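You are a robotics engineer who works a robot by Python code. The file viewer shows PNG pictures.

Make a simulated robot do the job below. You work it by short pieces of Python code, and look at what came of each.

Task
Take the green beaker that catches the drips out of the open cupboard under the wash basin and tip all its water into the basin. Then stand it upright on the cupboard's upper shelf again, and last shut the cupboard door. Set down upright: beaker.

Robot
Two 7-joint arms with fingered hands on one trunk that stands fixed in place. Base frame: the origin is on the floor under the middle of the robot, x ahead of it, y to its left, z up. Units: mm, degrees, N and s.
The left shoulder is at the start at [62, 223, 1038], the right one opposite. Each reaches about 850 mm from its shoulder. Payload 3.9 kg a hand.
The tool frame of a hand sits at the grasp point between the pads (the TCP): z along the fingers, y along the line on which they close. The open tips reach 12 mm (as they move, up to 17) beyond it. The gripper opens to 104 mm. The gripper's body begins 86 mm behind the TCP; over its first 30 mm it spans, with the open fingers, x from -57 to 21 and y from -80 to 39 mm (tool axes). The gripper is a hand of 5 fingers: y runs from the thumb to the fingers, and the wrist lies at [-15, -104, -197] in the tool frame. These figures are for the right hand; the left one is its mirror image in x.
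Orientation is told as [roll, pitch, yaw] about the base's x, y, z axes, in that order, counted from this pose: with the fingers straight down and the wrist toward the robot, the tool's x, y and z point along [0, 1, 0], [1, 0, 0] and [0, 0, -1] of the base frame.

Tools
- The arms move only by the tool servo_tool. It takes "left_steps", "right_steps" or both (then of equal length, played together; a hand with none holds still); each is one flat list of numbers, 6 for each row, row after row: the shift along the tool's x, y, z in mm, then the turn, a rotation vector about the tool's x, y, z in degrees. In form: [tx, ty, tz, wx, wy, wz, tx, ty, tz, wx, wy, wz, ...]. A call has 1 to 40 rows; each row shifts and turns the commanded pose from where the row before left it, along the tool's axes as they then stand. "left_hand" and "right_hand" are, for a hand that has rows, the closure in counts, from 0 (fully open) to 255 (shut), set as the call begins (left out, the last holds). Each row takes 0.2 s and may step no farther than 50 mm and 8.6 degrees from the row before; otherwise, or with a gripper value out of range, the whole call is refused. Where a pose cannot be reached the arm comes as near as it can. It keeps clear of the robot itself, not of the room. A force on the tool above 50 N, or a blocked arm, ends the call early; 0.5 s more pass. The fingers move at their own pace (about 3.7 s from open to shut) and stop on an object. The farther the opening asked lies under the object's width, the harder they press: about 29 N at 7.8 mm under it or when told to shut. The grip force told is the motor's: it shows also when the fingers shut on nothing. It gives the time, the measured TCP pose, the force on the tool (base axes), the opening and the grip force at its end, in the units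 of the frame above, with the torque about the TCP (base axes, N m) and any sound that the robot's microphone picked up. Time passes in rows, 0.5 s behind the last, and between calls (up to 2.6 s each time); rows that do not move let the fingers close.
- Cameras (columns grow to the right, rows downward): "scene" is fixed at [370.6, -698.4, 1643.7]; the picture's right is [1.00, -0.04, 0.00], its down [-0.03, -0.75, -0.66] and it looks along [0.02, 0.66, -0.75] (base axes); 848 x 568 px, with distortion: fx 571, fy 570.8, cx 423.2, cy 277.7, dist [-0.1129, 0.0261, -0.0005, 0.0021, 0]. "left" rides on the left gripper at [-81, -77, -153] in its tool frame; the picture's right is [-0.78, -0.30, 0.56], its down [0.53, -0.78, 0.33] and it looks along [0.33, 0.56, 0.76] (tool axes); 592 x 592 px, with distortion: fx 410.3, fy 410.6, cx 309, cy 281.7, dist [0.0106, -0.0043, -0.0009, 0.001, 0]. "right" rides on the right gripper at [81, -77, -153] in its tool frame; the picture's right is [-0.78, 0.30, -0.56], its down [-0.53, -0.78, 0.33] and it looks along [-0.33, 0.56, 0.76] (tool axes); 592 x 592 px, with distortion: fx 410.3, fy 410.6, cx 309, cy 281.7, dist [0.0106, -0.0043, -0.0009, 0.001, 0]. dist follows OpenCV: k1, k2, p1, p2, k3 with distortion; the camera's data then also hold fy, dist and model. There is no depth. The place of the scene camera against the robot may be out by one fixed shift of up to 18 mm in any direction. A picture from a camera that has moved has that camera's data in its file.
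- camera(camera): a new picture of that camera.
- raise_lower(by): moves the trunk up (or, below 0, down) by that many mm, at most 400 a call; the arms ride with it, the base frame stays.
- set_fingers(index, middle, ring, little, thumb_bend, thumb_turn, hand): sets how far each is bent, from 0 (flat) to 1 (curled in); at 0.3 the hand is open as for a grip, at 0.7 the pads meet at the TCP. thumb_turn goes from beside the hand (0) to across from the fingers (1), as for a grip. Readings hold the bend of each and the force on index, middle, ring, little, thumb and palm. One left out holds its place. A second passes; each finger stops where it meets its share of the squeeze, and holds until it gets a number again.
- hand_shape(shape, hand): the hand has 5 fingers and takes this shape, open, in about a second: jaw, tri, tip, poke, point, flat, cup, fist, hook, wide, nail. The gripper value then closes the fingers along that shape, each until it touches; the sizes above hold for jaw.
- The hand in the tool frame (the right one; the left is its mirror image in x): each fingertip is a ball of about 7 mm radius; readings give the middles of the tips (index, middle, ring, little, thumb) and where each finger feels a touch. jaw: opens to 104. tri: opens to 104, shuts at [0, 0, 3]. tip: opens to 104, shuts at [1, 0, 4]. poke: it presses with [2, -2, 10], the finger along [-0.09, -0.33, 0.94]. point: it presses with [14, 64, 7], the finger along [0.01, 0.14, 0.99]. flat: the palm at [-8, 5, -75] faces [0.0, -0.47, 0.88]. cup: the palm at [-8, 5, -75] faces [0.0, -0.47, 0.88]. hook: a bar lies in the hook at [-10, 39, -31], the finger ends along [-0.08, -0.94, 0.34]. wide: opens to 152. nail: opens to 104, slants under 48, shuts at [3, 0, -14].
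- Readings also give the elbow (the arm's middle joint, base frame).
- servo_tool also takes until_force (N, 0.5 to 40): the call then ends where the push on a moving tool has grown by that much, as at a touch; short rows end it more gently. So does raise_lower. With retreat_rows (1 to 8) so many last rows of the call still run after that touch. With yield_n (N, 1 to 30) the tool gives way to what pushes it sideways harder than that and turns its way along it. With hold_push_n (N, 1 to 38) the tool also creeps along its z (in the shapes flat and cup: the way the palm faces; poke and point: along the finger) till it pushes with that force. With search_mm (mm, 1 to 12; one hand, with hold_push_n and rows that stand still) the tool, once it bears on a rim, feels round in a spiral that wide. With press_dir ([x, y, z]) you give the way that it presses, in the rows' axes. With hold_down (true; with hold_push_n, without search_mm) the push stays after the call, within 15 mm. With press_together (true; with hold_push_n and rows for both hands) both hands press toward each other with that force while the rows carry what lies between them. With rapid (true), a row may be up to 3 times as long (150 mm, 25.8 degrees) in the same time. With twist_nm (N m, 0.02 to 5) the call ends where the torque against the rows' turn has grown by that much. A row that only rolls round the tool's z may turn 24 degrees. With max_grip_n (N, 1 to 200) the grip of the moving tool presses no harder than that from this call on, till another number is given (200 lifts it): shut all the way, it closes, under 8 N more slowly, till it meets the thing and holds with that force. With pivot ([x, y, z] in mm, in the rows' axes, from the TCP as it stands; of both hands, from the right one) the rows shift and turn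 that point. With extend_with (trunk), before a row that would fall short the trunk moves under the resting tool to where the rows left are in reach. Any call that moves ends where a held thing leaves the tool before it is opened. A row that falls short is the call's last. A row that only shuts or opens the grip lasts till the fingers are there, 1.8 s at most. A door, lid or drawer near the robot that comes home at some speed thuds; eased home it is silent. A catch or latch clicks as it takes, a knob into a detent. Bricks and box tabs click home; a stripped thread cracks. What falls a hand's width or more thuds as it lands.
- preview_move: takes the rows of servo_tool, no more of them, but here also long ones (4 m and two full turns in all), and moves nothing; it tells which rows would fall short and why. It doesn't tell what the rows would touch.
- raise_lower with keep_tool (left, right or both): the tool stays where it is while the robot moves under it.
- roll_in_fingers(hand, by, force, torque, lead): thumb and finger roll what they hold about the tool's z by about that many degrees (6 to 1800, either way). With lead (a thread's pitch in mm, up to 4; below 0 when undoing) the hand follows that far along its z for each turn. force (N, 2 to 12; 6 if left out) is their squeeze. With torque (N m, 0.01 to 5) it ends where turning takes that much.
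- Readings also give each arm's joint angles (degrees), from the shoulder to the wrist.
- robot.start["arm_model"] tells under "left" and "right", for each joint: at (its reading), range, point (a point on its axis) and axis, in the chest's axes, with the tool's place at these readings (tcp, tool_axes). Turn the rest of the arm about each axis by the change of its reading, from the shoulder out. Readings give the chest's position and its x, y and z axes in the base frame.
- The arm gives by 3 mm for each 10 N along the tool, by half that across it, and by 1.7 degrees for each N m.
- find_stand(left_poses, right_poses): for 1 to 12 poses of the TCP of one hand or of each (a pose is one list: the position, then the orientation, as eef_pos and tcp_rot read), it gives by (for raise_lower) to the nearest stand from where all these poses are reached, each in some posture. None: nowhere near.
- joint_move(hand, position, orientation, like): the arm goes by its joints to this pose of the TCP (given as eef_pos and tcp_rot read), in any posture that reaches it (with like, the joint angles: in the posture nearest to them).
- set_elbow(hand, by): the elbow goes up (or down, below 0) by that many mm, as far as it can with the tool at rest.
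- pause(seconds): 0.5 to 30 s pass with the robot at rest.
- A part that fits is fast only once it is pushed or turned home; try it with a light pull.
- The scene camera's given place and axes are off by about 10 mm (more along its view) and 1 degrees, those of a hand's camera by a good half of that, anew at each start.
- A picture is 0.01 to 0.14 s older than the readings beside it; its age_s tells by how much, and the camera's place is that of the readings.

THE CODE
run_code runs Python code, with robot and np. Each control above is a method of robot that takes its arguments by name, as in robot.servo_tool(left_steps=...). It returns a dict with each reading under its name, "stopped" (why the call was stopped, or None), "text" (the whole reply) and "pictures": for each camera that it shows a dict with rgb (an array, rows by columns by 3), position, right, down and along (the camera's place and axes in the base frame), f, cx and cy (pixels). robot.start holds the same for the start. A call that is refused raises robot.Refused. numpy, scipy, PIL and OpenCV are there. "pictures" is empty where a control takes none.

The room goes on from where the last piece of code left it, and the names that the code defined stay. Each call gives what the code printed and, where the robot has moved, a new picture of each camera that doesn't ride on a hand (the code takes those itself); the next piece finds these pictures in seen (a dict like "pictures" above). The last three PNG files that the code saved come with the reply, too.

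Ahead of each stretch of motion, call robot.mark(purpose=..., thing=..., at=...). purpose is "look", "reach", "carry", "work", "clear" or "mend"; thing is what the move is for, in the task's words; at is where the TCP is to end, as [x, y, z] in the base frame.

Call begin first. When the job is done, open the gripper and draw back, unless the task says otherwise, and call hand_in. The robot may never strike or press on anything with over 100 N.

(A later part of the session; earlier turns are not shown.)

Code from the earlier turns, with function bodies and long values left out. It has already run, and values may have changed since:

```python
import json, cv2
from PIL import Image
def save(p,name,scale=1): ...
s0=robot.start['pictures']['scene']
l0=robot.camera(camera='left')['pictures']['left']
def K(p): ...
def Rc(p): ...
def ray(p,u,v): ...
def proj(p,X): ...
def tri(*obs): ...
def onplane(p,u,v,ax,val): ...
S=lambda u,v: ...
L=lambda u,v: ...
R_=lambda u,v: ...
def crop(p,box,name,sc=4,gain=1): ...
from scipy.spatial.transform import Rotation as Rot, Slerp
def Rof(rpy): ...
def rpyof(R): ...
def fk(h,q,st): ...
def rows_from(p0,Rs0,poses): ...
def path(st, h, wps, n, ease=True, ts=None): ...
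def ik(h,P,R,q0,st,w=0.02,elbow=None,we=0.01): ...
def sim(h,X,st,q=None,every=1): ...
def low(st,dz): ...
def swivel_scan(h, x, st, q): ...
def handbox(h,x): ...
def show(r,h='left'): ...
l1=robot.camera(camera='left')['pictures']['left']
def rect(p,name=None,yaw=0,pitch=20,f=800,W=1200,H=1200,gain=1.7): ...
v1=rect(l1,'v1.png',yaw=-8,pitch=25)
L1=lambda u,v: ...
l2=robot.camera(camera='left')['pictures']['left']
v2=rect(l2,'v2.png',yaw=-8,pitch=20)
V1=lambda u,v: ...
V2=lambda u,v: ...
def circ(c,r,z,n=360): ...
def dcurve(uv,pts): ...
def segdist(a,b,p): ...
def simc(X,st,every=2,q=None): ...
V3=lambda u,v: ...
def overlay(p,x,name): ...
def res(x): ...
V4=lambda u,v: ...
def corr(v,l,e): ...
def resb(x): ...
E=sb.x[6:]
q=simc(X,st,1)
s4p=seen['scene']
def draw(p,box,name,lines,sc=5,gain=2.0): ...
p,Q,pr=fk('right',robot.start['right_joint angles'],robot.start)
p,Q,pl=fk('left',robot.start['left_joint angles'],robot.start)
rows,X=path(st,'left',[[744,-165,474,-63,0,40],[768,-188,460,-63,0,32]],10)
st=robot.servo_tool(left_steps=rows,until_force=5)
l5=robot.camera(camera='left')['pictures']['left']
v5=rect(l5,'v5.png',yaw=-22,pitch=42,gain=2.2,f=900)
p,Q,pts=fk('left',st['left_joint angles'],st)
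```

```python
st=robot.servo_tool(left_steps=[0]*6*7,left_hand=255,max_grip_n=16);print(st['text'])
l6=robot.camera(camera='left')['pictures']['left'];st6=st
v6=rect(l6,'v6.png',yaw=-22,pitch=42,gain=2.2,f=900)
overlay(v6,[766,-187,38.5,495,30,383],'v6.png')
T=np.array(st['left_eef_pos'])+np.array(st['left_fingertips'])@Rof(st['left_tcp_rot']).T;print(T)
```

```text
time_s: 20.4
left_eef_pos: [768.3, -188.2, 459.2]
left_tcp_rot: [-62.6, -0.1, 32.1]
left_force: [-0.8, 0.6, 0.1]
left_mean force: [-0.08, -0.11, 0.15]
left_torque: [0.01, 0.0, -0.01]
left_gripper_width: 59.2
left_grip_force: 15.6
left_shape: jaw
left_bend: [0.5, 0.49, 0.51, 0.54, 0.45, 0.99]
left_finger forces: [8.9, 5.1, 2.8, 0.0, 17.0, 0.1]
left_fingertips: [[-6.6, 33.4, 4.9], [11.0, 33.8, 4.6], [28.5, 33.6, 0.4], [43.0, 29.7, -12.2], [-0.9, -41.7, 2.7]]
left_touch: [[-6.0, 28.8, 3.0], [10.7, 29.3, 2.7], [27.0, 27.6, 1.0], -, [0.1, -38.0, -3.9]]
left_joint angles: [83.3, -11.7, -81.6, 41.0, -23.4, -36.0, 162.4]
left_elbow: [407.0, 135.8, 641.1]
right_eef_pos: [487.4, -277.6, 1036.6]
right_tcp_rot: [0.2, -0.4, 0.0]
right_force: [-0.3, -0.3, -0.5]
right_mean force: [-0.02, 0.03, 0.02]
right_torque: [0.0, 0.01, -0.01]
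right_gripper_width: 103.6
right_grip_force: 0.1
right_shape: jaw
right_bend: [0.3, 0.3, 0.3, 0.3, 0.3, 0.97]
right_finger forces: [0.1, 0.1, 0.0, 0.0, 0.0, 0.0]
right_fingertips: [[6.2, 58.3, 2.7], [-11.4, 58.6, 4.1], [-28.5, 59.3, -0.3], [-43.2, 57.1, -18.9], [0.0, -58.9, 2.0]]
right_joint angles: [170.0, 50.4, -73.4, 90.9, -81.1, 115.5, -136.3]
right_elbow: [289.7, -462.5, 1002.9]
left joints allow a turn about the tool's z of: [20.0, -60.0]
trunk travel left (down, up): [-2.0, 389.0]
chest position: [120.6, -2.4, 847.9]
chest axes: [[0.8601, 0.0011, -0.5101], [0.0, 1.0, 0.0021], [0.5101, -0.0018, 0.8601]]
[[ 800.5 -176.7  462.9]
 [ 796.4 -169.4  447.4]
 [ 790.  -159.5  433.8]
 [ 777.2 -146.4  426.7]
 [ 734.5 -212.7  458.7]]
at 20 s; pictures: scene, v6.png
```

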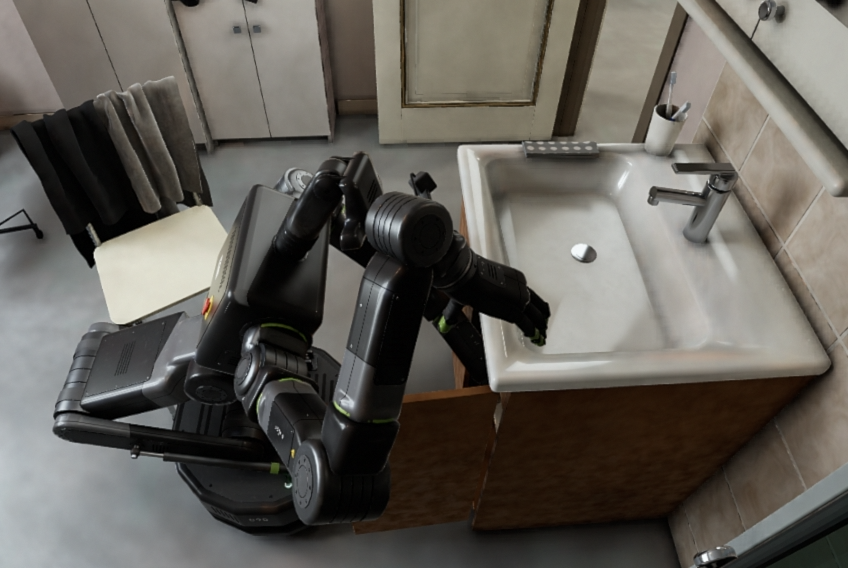

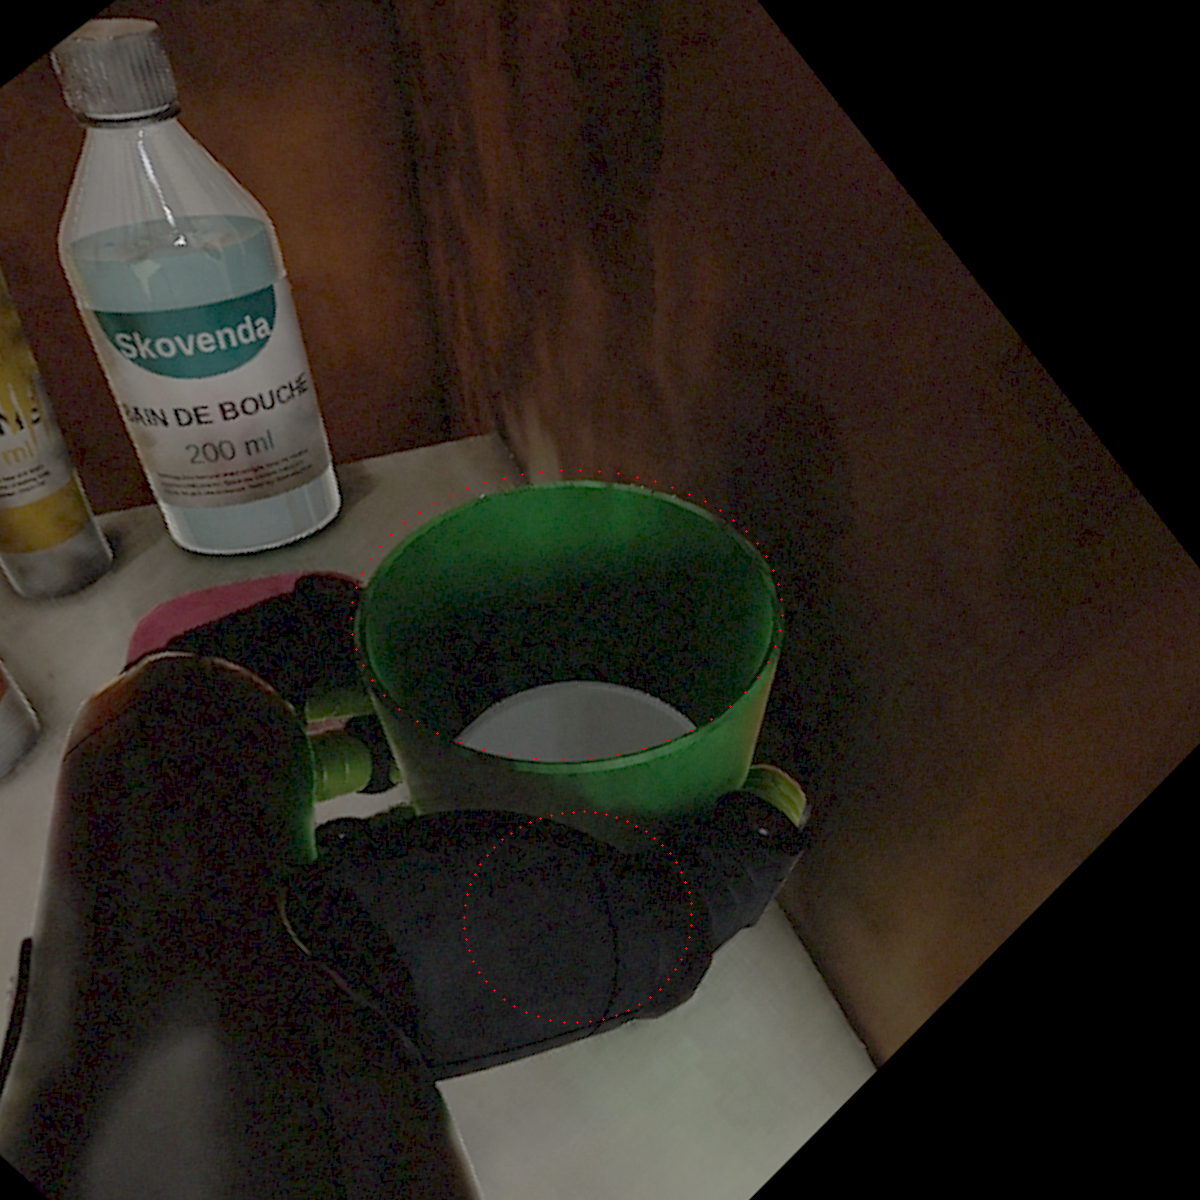

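```python
G=list(st['left_eef_pos'])+list(st['left_tcp_rot'])
print('front edge',[onplane(*V1(600,r),0,516) for r in (318,215,180)],onplane(*V1(600,180),0,540))
print('spout',tri(L1(898,42),L(590,235)))
for z in (750,770,790):
    print(z,'drain',onplane(*L(669,420),2,z),'floor',[onplane(*L(*uv),2,z)[:2] for uv in ((500,420),(585,670),(835,200))],[onplane(*R_(*uv),2,z)[:2] for uv in ((280,270),(140,455))])
rows,X=path(st,'left',[[760,-184,476,-63,0,36],[700,-148,495,-63,0,47],[560,-115,520,-63,0,48],[435,-110,570,-63,0,40]],24)
for i,x in enumerate(X[:10]):
    q,e,pts=ik('left',x[:3],Rof(x[3:]),st['left_joint angles'],st);print(x.round(),'door %.0f'%segdist(pts[4][:2],pts[5][:2],np.array([532,52.])))
q=simc(X,st,3);print(robot.preview_move(left_steps=rows)['text'])
for dz in (0,140):
  s_=low(robot.start,dz)
  Xp=[[435,-110,732+dz,-63,0,40],[435,-100,880,-63,0,35],[440,-80,980,-63,0,30],[560,-20,990,-63,0,30],[690,50,975,-63,0,30]]
  for a in range(20,130,20): Xp.append([690,50,965]+list(rpyof(Rot.from_euler('x',a,degrees=True).as_matrix()@Rof([-63,0,30]))))
  sim('left',Xp,s_,q=np.array([50,15,-85,110,-45,-85,155.]))
```

```text
front edge [array([516. , -79.6, 809. ]), array([516. , -79.6, 837.6]), array([516. , -79.6, 846.7])] [540.  -83.  847.8]
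spout (array([836.6,  52.9, 963.4]), [4.0, 4.0])
750 drain [769.   95.9 750. ] floor [array([883.4, 261.7]), array([591.9, 281.2]), array([ 878.5, -143.4])] [array([ 879.5, -171.7]), array([ 611.9, -167.8])]
770 drain [759.3  94.3 770. ] floor [array([869.8, 254.5]), array([588.3, 273.3]), array([ 865.1, -136.8])] [array([ 864. , -172.5]), array([ 605.2, -168.7])]
790 drain [749.6  92.8 790. ] floor [array([856.2, 247.3]), array([584.6, 265.5]), array([ 851.7, -130.1])] [array([ 848.4, -173.3]), array([ 598.6, -169.6])]
max step 21.4 2.8
[ 766. -187.  466.  -63.   -0.   33.] door 41
[ 763. -185.  473.  -63.   -0.   35.] door 43
[ 757. -183.  478.  -63.    0.   37.] door 47
[ 749. -177.  482.  -63.    0.   39.] door 53
[ 737. -169.  486.  -63.    0.   42.] door 60
[ 723. -160.  490.  -63.    0.   45.] door 69
[ 706. -151.  494.  -63.    0.   47.] door 79
[ 690. -144.  497.  -63.    0.   47.] door 88
[ 672. -138.  501.  -63.    0.   47.] door 99
[ 652. -132.  504.  -63.    0.   48.] door 111
1 [ 766. -187.  466.  -63.   -0.   33.] q [ 83. -11. -81.  43. -23. -38. 162.] e0 elb [406. 138. 638.] door 45 apron 126 thumb y -222 camz 607
4 [ 749. -177.  482.  -63.    0.   39.] q [ 81.  -9. -80.  53. -22. -51. 160.] e0 elb [404. 153. 629.] door 55 apron 128 thumb y -216 camz 624
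7 [ 706. -151.  494.  -63.    0.   47.] q [ 77.  -4. -80.  69. -24. -68. 159.] e0 elb [391. 178. 608.] door 80 apron 140 thumb y -195 camz 635
10 [ 652. -132.  504.  -63.    0.   48.] q [ 73.   1. -81.  85. -26. -78. 157.] e0 elb [377. 208. 590.] door 110 apron 163 thumb y -178 camz 646
13 [ 591. -119.  513.  -63.    0.   48.] q [ 69.   4. -84.  98. -29. -88. 156.] e0 elb [359. 228. 574.] door 153 apron 205 thumb y -164 camz 655
16 [ 533. -113.  528.  -63.    0.   48.] q [ 66.   5. -88. 107. -33. -97. 154.] e0 elb [344. 233. 562.] door 194 apron 250 thumb y -159 camz 669
19 [ 485. -111.  546.  -63.    0.   45.] q [  64.    6.  -91.  116.  -36. -102.  151.] e0 elb [335. 237. 557.] door 223 apron 265 thumb y -154 camz 688
22 [ 450. -110.  562.  -63.    0.   41.] q [  64.    6.  -94.  122.  -38. -106.  148.] e0 elb [331. 237. 554.] door 241 apron 270 thumb y -151 camz 704
24 [ 435. -110.  570.  -63.    0.   40.] q [  63.    6.  -96.  125.  -39. -107.  147.] e0 elb [329. 236. 553.] door 248 apron 272 thumb y -150 camz 712
every row is in reach
left fingertips at the last pose, as now bent (base frame): [[464.0, -92.0, 572.0], [460.0, -86.0, 557.0], [452.0, -78.0, 544.0], [439.0, -67.0, 536.0], [405.0, -138.0, 568.0]]
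1 [ 435 -110  732  -63    0   40] q [ 44.  10. -87. 111. -33. -88. 150.] e0 elb [244. 263. 767.] wr [238. -37. 808.]
2 [ 435 -100  880  -63    0   35] q [  56.    8.  -75.  129.  -16. -101.  134.] e0 elb [299. 250. 812.] wr [245. -10. 956.]
3 [440 -80 980 -63   0  30] q [  66.    6.  -59.  135.    2. -108.  125.] e0 elb [338. 243. 860.] wr [ 258.   26. 1056.]
4 [560 -20 990 -63   0  30] q [ 66.  19. -46. 121.  16. -86. 116.] e0 elb [332. 314. 873.] wr [ 378.   86. 1066.]
5 [690  50 975 -63   0  30] q [ 69.  24. -41.  96.  27. -62. 102.] e0 elb [331. 343. 892.] wr [ 508.  156. 1051.]
6 [690.  50. 965. -46. -10.  28.] q [ 76.  23. -49.  95.  24. -72.  92.] e0 elb [350. 336. 925.] wr [ 508.  123. 1073.]
7 [690.  50. 965. -27. -19.  24.] q [ 84.  20. -57.  91.  21. -82.  83.] e0 elb [368. 317. 960.] wr [ 508.   82. 1091.]
8 [690.  50. 965.  -7. -26.  16.] q [ 91.  15. -66.  87.  18. -89.  73.] e0 elb [381. 292. 991.] wr [ 508.   37. 1095.]
9 [690.  50. 965.  15. -29.   6.] q [ 95.  10. -75.  82.  14. -94.  63.] e0 elb [ 389.  263. 1015.] wr [ 508.   -7. 1083.]
10 [690.  50. 965.  39. -29.  -6.] q [ 99.   6. -84.  77.  11. -97.  53.] e0 elb [ 392.  235. 1030.] wr [ 508.  -43. 1056.]
11 [690.  50. 965.  61. -26. -16.] q [101.   1. -94.  72.   7. -99.  43.] e0 elb [ 392.  210. 1038.] wr [ 508.  -69. 1019.]
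1 [ 435 -110  872  -63    0   40] q [ 44.  10. -87. 111. -33. -88. 150.] e0 elb [244. 263. 907.] wr [238. -37. 948.]
2 [ 435 -100  880  -63    0   35] q [ 46.  15. -86. 116. -30. -83. 149.] e0 elb [251. 290. 917.] wr [245. -10. 956.]
3 [440 -80 980 -63   0  30] q [ 55.  19. -78. 130. -14. -89. 139.] e0 elb [288. 310. 956.] wr [ 258.   26. 1056.]
4 [560 -20 990 -63   0  30] q [ 62.  30. -69. 118.   1. -67. 137.] e0 elb [ 299.  372. 1004.] wr [ 378.   86. 1066.]
5 [690  50 975 -63   0  30] q [ 70.  33. -69.  92.  14. -41. 129.] e0 elb [ 312.  387. 1039.] wr [ 508.  156. 1051.]
6 [690.  50. 965. -46. -10.  28.] q [ 77.  30. -76.  92.  16. -54. 117.] e0 elb [ 334.  372. 1067.] wr [ 508.  123. 1073.]
7 [690.  50. 965. -27. -19.  24.] q [ 84.  25. -82.  90.  17. -67. 105.] e0 elb [ 357.  345. 1094.] wr [ 508.   82. 1091.]
8 [690.  50. 965.  -7. -26.  16.] q [ 89.  18. -89.  86.  16. -77.  94.] e0 elb [ 375.  308. 1116.] wr [ 508.   37. 1095.]
9 [690.  50. 965.  15. -29.   6.] q [ 93.  11. -96.  80.  15. -85.  83.] e0 elb [ 386.  266. 1131.] wr [ 508.   -7. 1083.]
10 [690.  50. 965.  39. -29.  -6.] q [  94.    3. -104.   72.   13.  -91.   72.] e0 elb [ 389.  223. 1138.] wr [ 508.  -43. 1056.]
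11 [690.  50. 965.  61. -26. -16.] q [  94.   -4. -112.   64.   11.  -94.   61.] e0 elb [ 386.  184. 1134.] wr [ 508.  -69. 1019.]
at 20 s; pictures: scene
```

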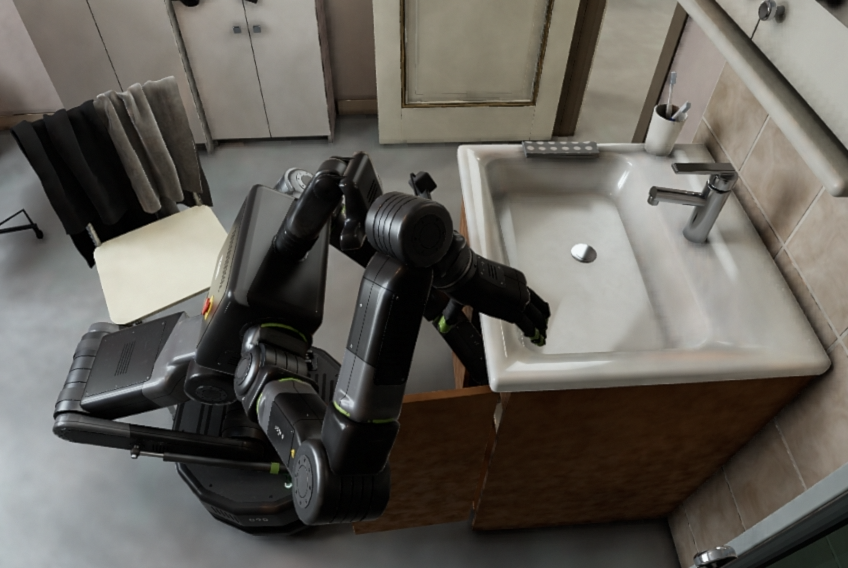

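```python
rows,X=path(st,'left',[[760,-185,476,-63,0,37],[700,-150,495,-63,0,47],[560,-115,520,-63,0,48],[435,-105,575,-63,0,38]],24)
robot.mark(purpose='carry',thing='green beaker',at=[435,-105,575])
st=robot.servo_tool(left_steps=rows);show(st);print(st['left_touch'])
l7=robot.camera(camera='left')['pictures']['left'];st7=st
def side(ps,name,g=1.8,sc=1.4):
    a=np.hstack([np.clip(255*(p['rgb']/255.)**(1/g),0,255).astype(np.uint8) for p in ps]);Image.fromarray(cv2.resize(a,None,fx=sc,fy=sc,interpolation=cv2.INTER_CUBIC)).save(name)
side([l6,l7],'a.png')
```

```text
max step 21.8 2.7
stopped None t 25.6
  eef_pos [435.1, -103.5, 574.8]
  tcp_rot [-63.0, 0.1, 38.3]
  force [-0.1, -0.1, -1.8]
  torque [0.01, -0.02, 0.01]
  gripper_width 59.1
  grip_force 16.5
  finger forces [8.9, 5.2, 2.8, 0.1, 16.7, 0.0]
  joint angles [53.2, 8.1, -87.5, 127.4, -44.3, -98.5, 136.7]
  elbow [279.2, 247.8, 530.5]
  chest [119.2, -1.4, 847.9] [0.861, 0.0008, -0.5086] [-2.0, 389.0]
[[-6.2, 29.3, 3.1], [11.8, 28.7, 2.8], [26.8, 27.6, 0.8], None, [-0.4, -37.1, -3.5]]
at 26 s; pictures: scene, a.png
```

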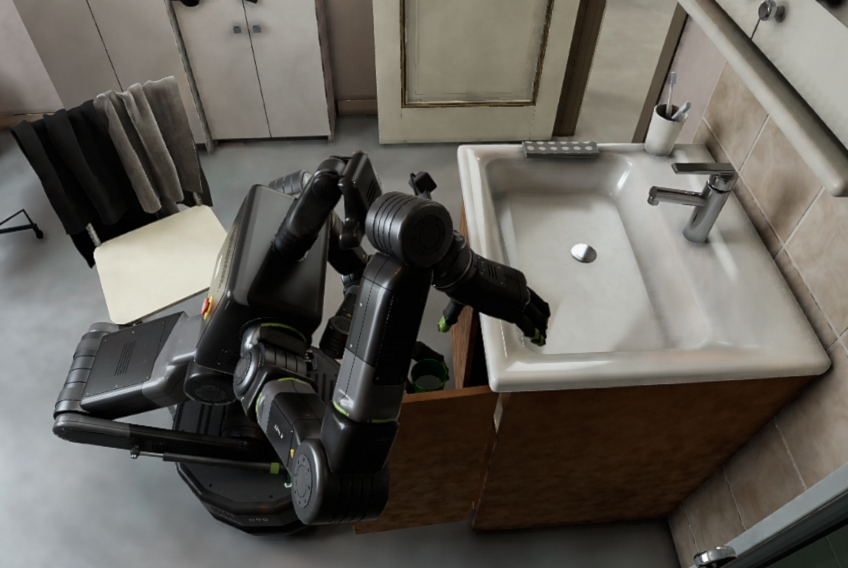

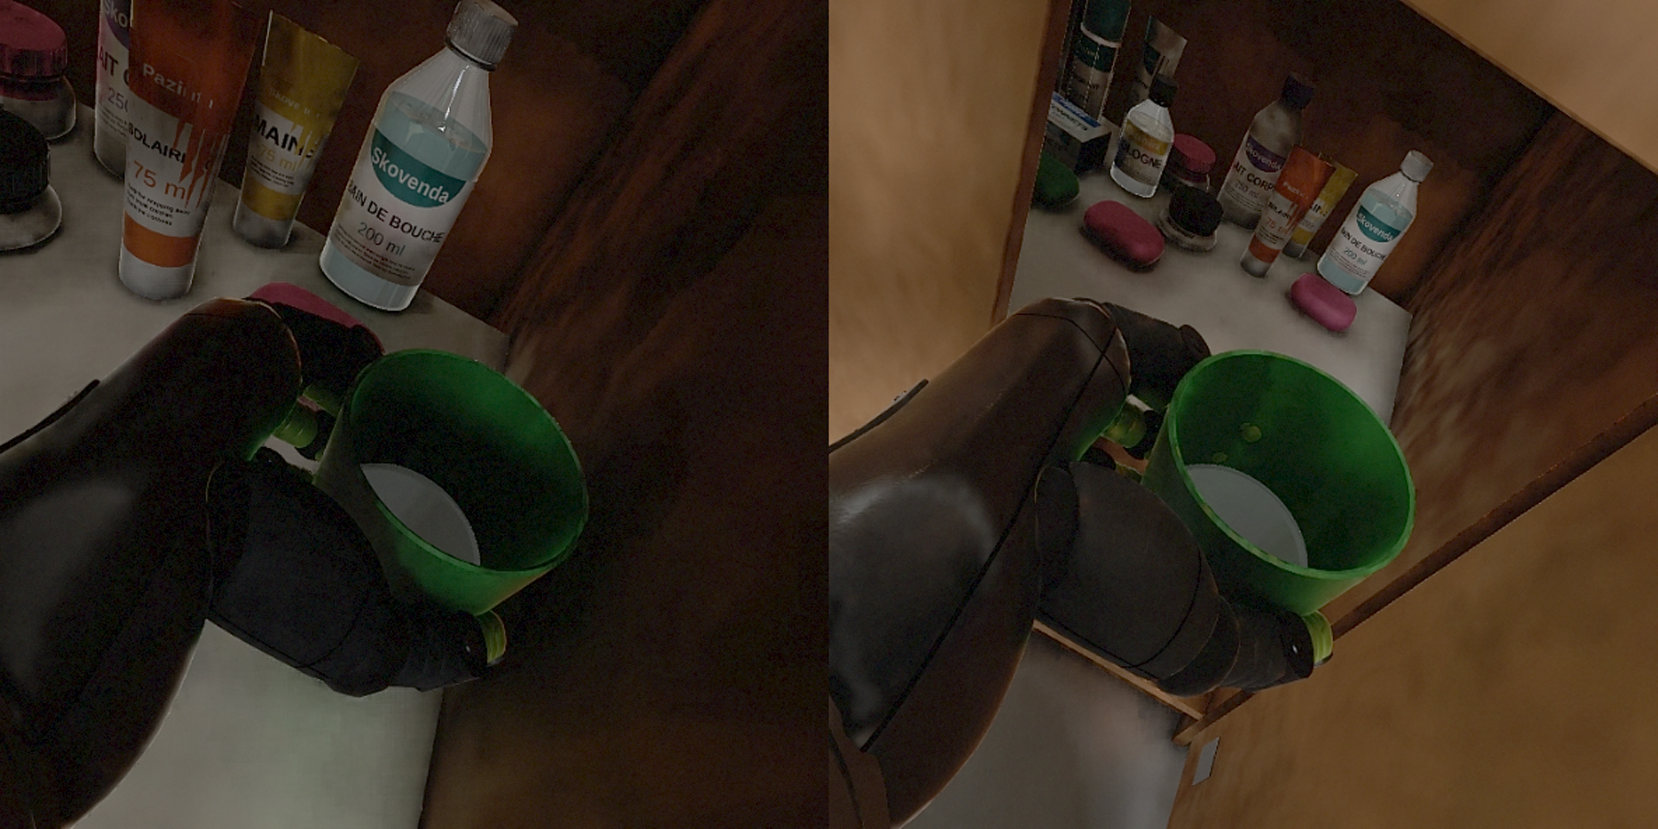

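```python
robot.mark(purpose='carry',thing='green beaker',at=[435,-104,835])
st=robot.raise_lower(by=260);show(st);show(st,'right')
rows,X=path(st,'left',[[440,-85,945,-63,0,32],[540,-30,978,-63,0,30],[700,45,965,-63,0,30]],20)
print(X[:,:3].round().tolist())
print(robot.preview_move(left_steps=rows)['text'])
l8=robot.camera(camera='left')['pictures']['left'];st8=st
v8=rect(l8,'v8.png',yaw=-15,pitch=40,gain=1.3,f=750)
```

```text
stopped None t 29.4
  eef_pos [434.9, -103.7, 832.9]
  tcp_rot [-63.1, 0.2, 37.9]
  force [0.3, -0.1, -2.3]
  torque [-0.01, 0.01, -0.01]
  gripper_width 58.8
  grip_force 16.4
  finger forces [9.0, 5.4, 2.6, 0.1, 16.5, 0.1]
  joint angles [42.0, 13.5, -86.4, 108.8, -28.0, -81.7, 153.2]
  elbow [228.9, 282.0, 893.1]
  chest [-9.9, -1.7, 1145.9] [0.998, 0.0001, -0.0635] [-262.0, 129.0]
stopped None t 29.4
  eef_pos [487.3, -278.1, 1295.1]
  tcp_rot [0.3, 0.0, 0.0]
  force [0.0, 0.2, -0.8]
  torque [0.0, 0.03, 0.01]
  gripper_width 103.6
  grip_force 0.1
  finger forces [0.0, 0.0, 0.1, 0.0, 0.1, 0.0]
  joint angles [123.9, 44.9, -67.2, 81.9, -97.3, 106.9, -144.9]
  elbow [237.1, -441.2, 1274.4]
  chest [-9.9, -1.7, 1145.9] [0.998, 0.0001, -0.0635] [-262.0, 129.0]
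max step 33.7 1.1
[[435.0, -103.0, 846.0], [435.0, -102.0, 862.0], [436.0, -101.0, 881.0], [436.0, -98.0, 901.0], [437.0, -94.0, 921.0], [439.0, -88.0, 938.0], [442.0, -82.0, 950.0], [457.0, -72.0, 960.0], [483.0, -58.0, 969.0], [512.0, -44.0, 976.0], [540.0, -30.0, 978.0], [563.0, -18.0, 978.0], [586.0, -7.0, 978.0], [608.0, 4.0, 977.0], [629.0, 13.0, 976.0], [648.0, 22.0, 974.0], [665.0, 30.0, 972.0], [679.0, 36.0, 969.0], [691.0, 41.0, 967.0], [700.0, 45.0, 965.0]]
every row is in reach
left fingertips at the last pose, as now bent (base frame): [[731.0, 56.0, 971.0], [728.0, 64.0, 956.0], [721.0, 73.0, 942.0], [710.0, 86.0, 934.0], [664.0, 22.0, 966.0]]
at 29 s; pictures: scene, v8.png
```

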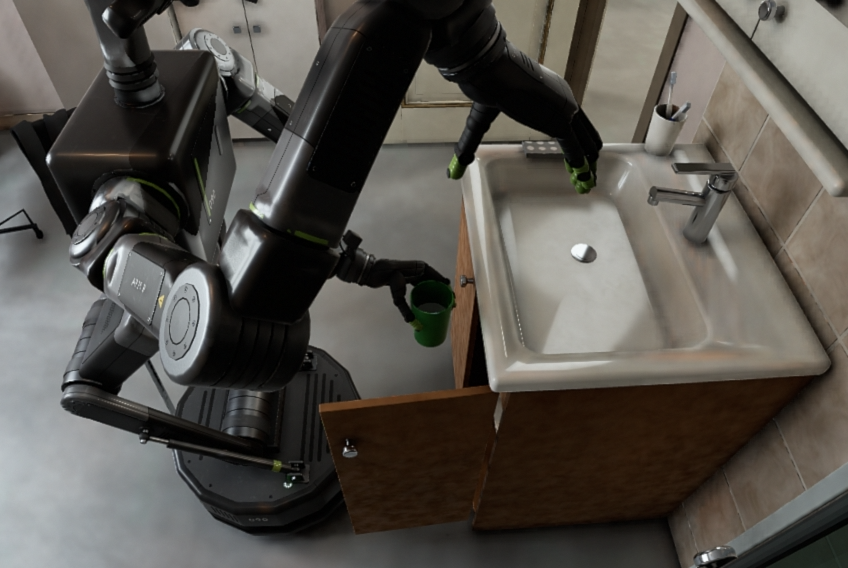

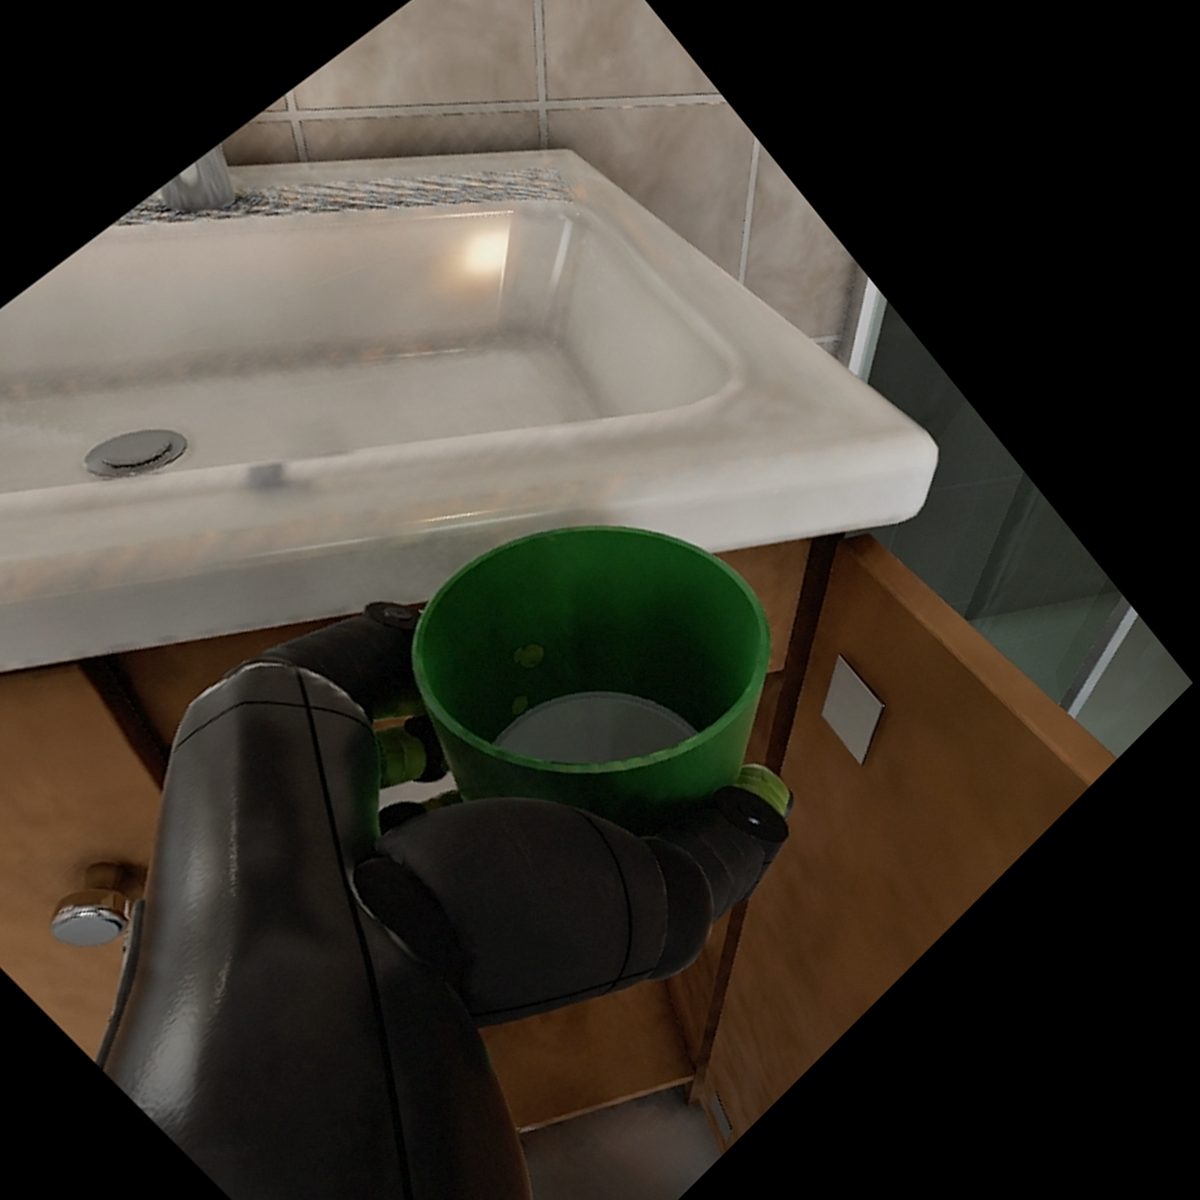

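```python
V8=lambda u,v:(v8,u,v);s8=seen['scene']
print('drain',tri(V8(136,452),L(669,420)))
print('corner top',tri(V8(935,440),V1(1155,183)),'door hinge top',tri(V8(842,539),V1(1020,345)))
rows,X=path(st,'left',[[442,-85,935,-63,0,33],[540,-25,972,-63,0,30],[710,65,955,-63,0,30]],20)
robot.mark(purpose='carry',thing='green beaker',at=[710,65,955])
st=robot.servo_tool(left_steps=rows);show(st)
l9=robot.camera(camera='left')['pictures']['left'];st9=st
v9=rect(l9,'v9.png',yaw=-20,pitch=40,gain=1.1,f=750)
Rup=Rof([-63,0,30])
lip0=np.array([-3,-39,35.])
def pourpose(a,lip):
    Ra=Rot.from_euler('x',a,degrees=True).as_matrix();return np.array(lip)-Ra@lip0,Ra@Rup
ang=np.r_[3,8,15,22,29,36,43,49,54,58,62,65,68,71,74,77,80,83,86,89,92,96,100,105,110,115,119,122,124,125]
lipz=np.interp(ang,[0,60,90,125],[990,905,890,885])
poses=[pourpose(a,[707,26,z]) for a,z in zip(ang,lipz)]
for a,(P,Q) in list(zip(ang,poses))[::3]+[(ang[-1],poses[-1])]:
    b=handbox('left',list(P)+list(rpyof(Q)));print(a,P.round(),'hand low',b[:8,2].min().round(),'cam',b[8].round(),'wrist',(P+Q@[15,-104,-197]).round())
prow=rows_from(st['left_eef_pos'],Rof(st['left_tcp_rot']),poses)
print(robot.preview_move(left_steps=prow)['text'])
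q=sim('left',[list(P)+list(rpyof(Q)) for P,Q in poses],st,every=5)
```

```text
drain (array([766.8,  92.5, 757.4]), [3.1, 3.1])
corner top (array([ 516.6, -254.9,  846.9]), [1.8, 1.8]) door hinge top (array([ 533.2, -235.3,  796. ]), [1.0, 1.0])
max step 33.1 0.9
stopped None t 33.9
  eef_pos [709.7, 65.1, 958.3]
  tcp_rot [-63.1, -0.2, 29.9]
  force [0.3, 1.1, -1.2]
  torque [-0.02, -0.01, 0.01]
  gripper_width 58.8
  grip_force 16.2
  finger forces [9.0, 5.4, 2.5, 0.0, 16.5, 0.1]
  joint angles [68.8, 29.9, -69.9, 78.8, 22.9, -33.7, 121.8]
  elbow [297.6, 369.5, 1032.0]
  chest [-10.3, -1.0, 1147.0] [0.998, 0.0, -0.0638] [-262.0, 129.0]
3 [710.  67. 953.] hand low 895.0 cam [ 594.  107. 1097.] wrist [ 529.  169. 1034.]
22 [710.  75. 941.] hand low 881.0 cam [ 594.   66. 1090.] wrist [ 529.  145. 1051.]
43 [710.  78. 930.] hand low 875.0 cam [ 594.   17. 1066.] wrist [ 529.  104. 1058.]
58 [710.  76. 922.] hand low 876.0 cam [ 594.  -18. 1038.] wrist [ 529.   68. 1052.]
68 [710.  73. 924.] hand low 882.0 cam [ 594.  -40. 1021.] wrist [ 529.   42. 1051.]
77 [710.  69. 927.] hand low 880.0 cam [ 594.  -58. 1005.] wrist [ 529.   19. 1047.]
86 [710.  64. 928.] hand low 878.0 cam [594. -74. 986.] wrist [ 529.   -5. 1039.]
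96 [710.  57. 932.] hand low 878.0 cam [594. -89. 964.] wrist [ 529.  -30. 1029.]
110 [710.  46. 936.] hand low 881.0 cam [ 594. -104.  932.] wrist [ 529.  -62. 1009.]
122 [710.  35. 937.] hand low 884.0 cam [ 594. -110.  902.] wrist [529. -86. 987.]
125 [710.  32. 937.] hand low 885.0 cam [ 594. -111.  895.] wrist [529. -91. 980.]
every row is in reach
left fingertips at the last pose, as now bent (base frame): [[741.0, 23.0, 942.0], [738.0, 31.0, 957.0], [732.0, 37.0, 972.0], [720.0, 36.0, 988.0], [675.0, 47.0, 917.0]]
1 [710.  67. 953. -60.  -1.  30.] q [ 70.  29. -71.  78.  24. -35. 120.] e0 elb [ 300.  368. 1033.] wr [ 528.  169. 1034.]
6 [710.  78. 934. -31. -17.  25.] q [ 80.  25. -83.  77.  22. -53. 103.] e0 elb [ 324.  343. 1073.] wr [ 528.  119. 1057.]
11 [710.  75. 922.  -5. -26.  15.] q [ 84.  16. -93.  71.  19. -66.  91.] e0 elb [ 343.  294. 1093.] wr [ 528.   58. 1051.]
16 [710.  69. 927.  12. -29.   7.] q [ 87.  10. -98.  66.  18. -72.  83.] e0 elb [ 351.  258. 1104.] wr [ 528.   18. 1047.]
21 [710.  60. 930.  29. -30.  -1.] q [  88.    2. -103.   59.   17.  -77.   75.] e0 elb [ 353.  216. 1107.] wr [ 528.  -20. 1033.]
26 [710.  41. 937.  55. -27. -14.] q [  86.  -10. -112.   44.   14.  -80.   61.] e0 elb [ 343.  147. 1097.] wr [ 528.  -73. 1000.]
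30 [710.  32. 937.  66. -24. -18.] q [  84.  -16. -116.   34.   13.  -78.   54.] e0 elb [ 331.  115. 1083.] wr [528. -91. 980.]
at 34 s; pictures: scene, v9.png
```

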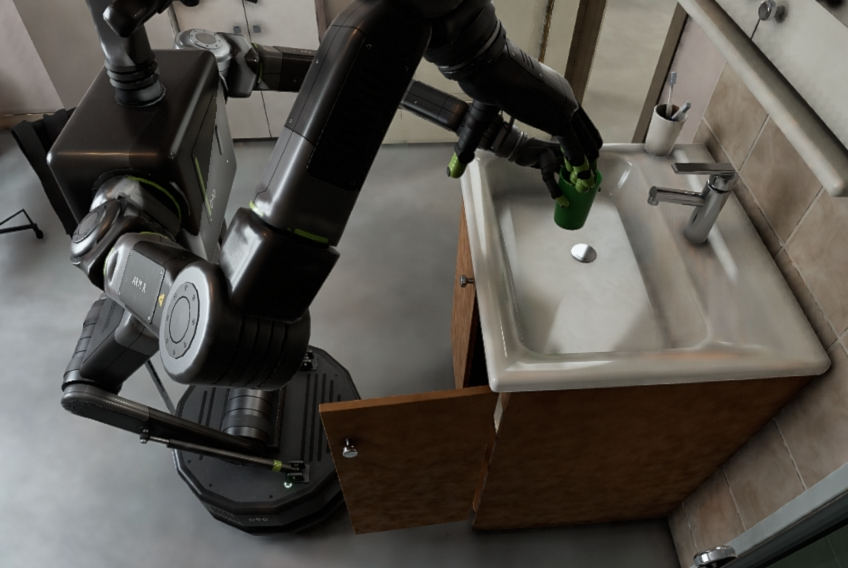

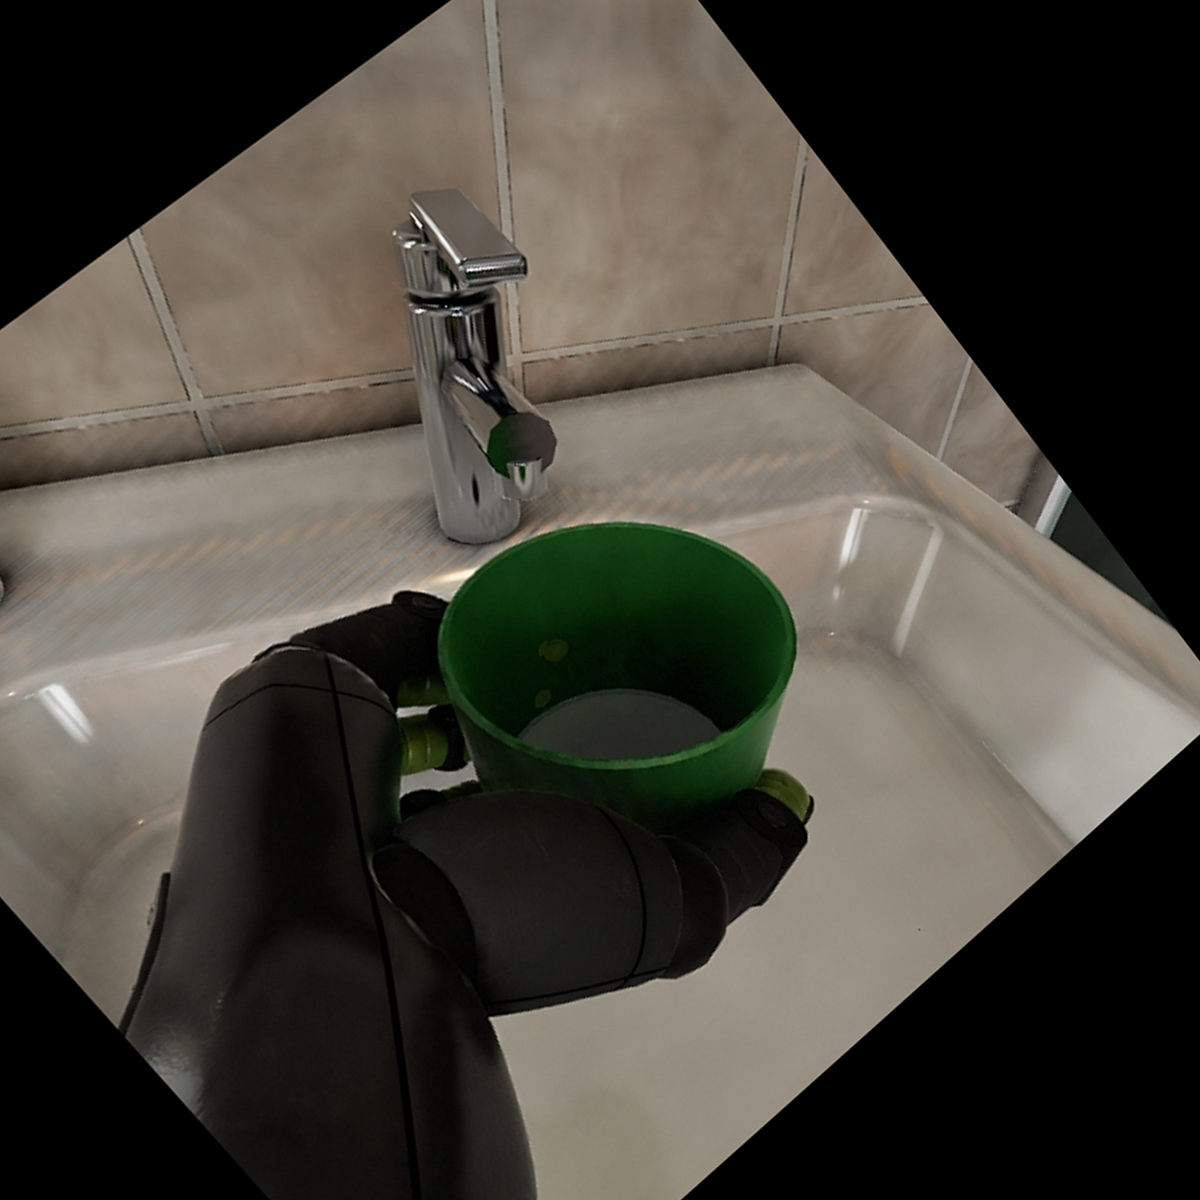

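```python
ang=np.r_[3,8,15,22,29,36,42,47,51,55,58,61,64,67,70,73,76,79,82,85,88,91,95,100,105,110,114,117,119,120]
lipz=np.interp(ang,[0,60,90,120],[992,902,888,890]);lipy=np.interp(ang,[0,55,120],[26,40,45])
poses=[pourpose(a,[707,y,z]) for a,y,z in zip(ang,lipy,lipz)]
prow=rows_from(st['left_eef_pos'],Rof(st['left_tcp_rot']),poses)+[0.]*6*6
robot.mark(purpose='work',thing='water in the green beaker, into the basin',at=[float(v) for v in poses[-1][0].round()])
st=robot.servo_tool(left_steps=prow);show(st);print(st.get('left_mean force'));print([l for l in st['text'].split('\n') if 'sound' in l or 'heard' in l])
l10=robot.camera(camera='left')['pictures']['left'];st10=st
side([l9,l10],'a.png',g=1.4)
```

```text
stopped None t 41.1
  eef_pos [709.2, 55.8, 940.5]
  tcp_rot [60.4, -25.7, -15.9]
  force [0.5, 0.9, -0.4]
  torque [-0.02, 0.0, 0.01]
  gripper_width 58.0
  grip_force 15.8
  finger forces [9.1, 5.2, 2.5, 0.0, 16.5, 0.0]
  joint angles [82.6, -6.6, -103.0, 47.4, 3.2, -82.4, 53.7]
  elbow [342.1, 165.6, 1080.0]
  chest [-10.6, -2.5, 1146.7] [0.998, 0.0001, -0.0637] [-262.0, 129.0]
[-0.05, -0.27, -0.49]
[]
at 41 s; pictures: scene, a.png
```

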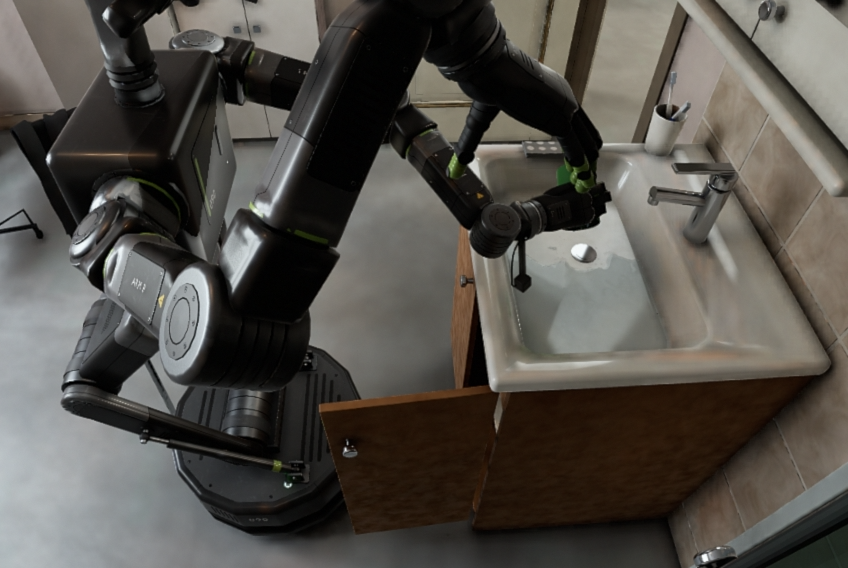

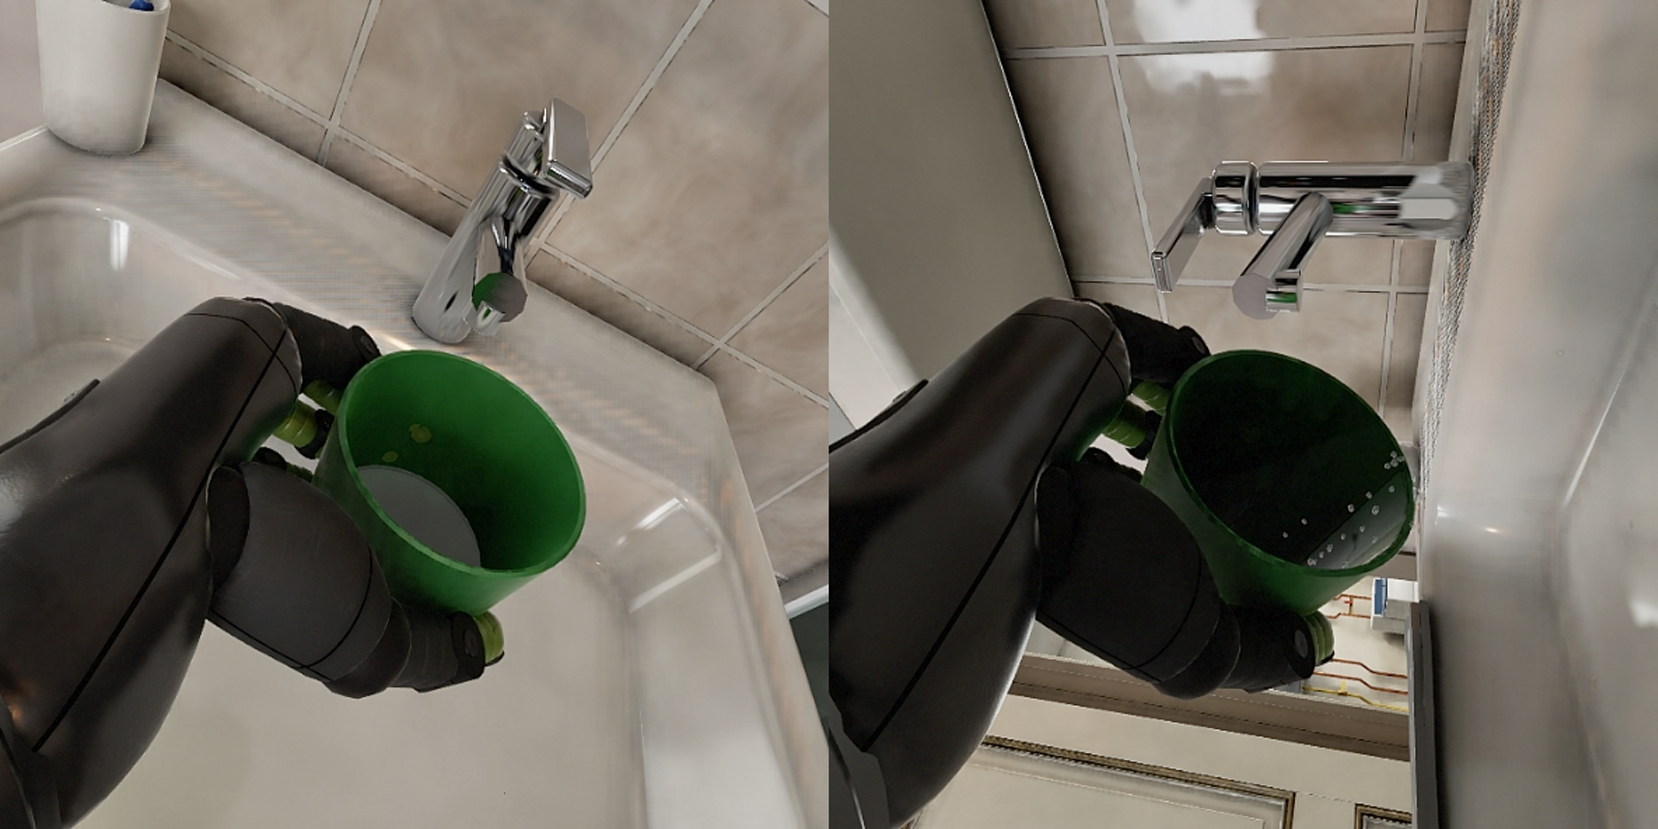

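```python
l11=robot.camera(camera='left')['pictures']['left']
crop(l11,(230,230,530,480),'a.png',4,1.8)
crop(seen['scene'],(440,130,780,420),'b.png',4,1.0)
```

```text
at 41 s; pictures: a.png, b.png
```

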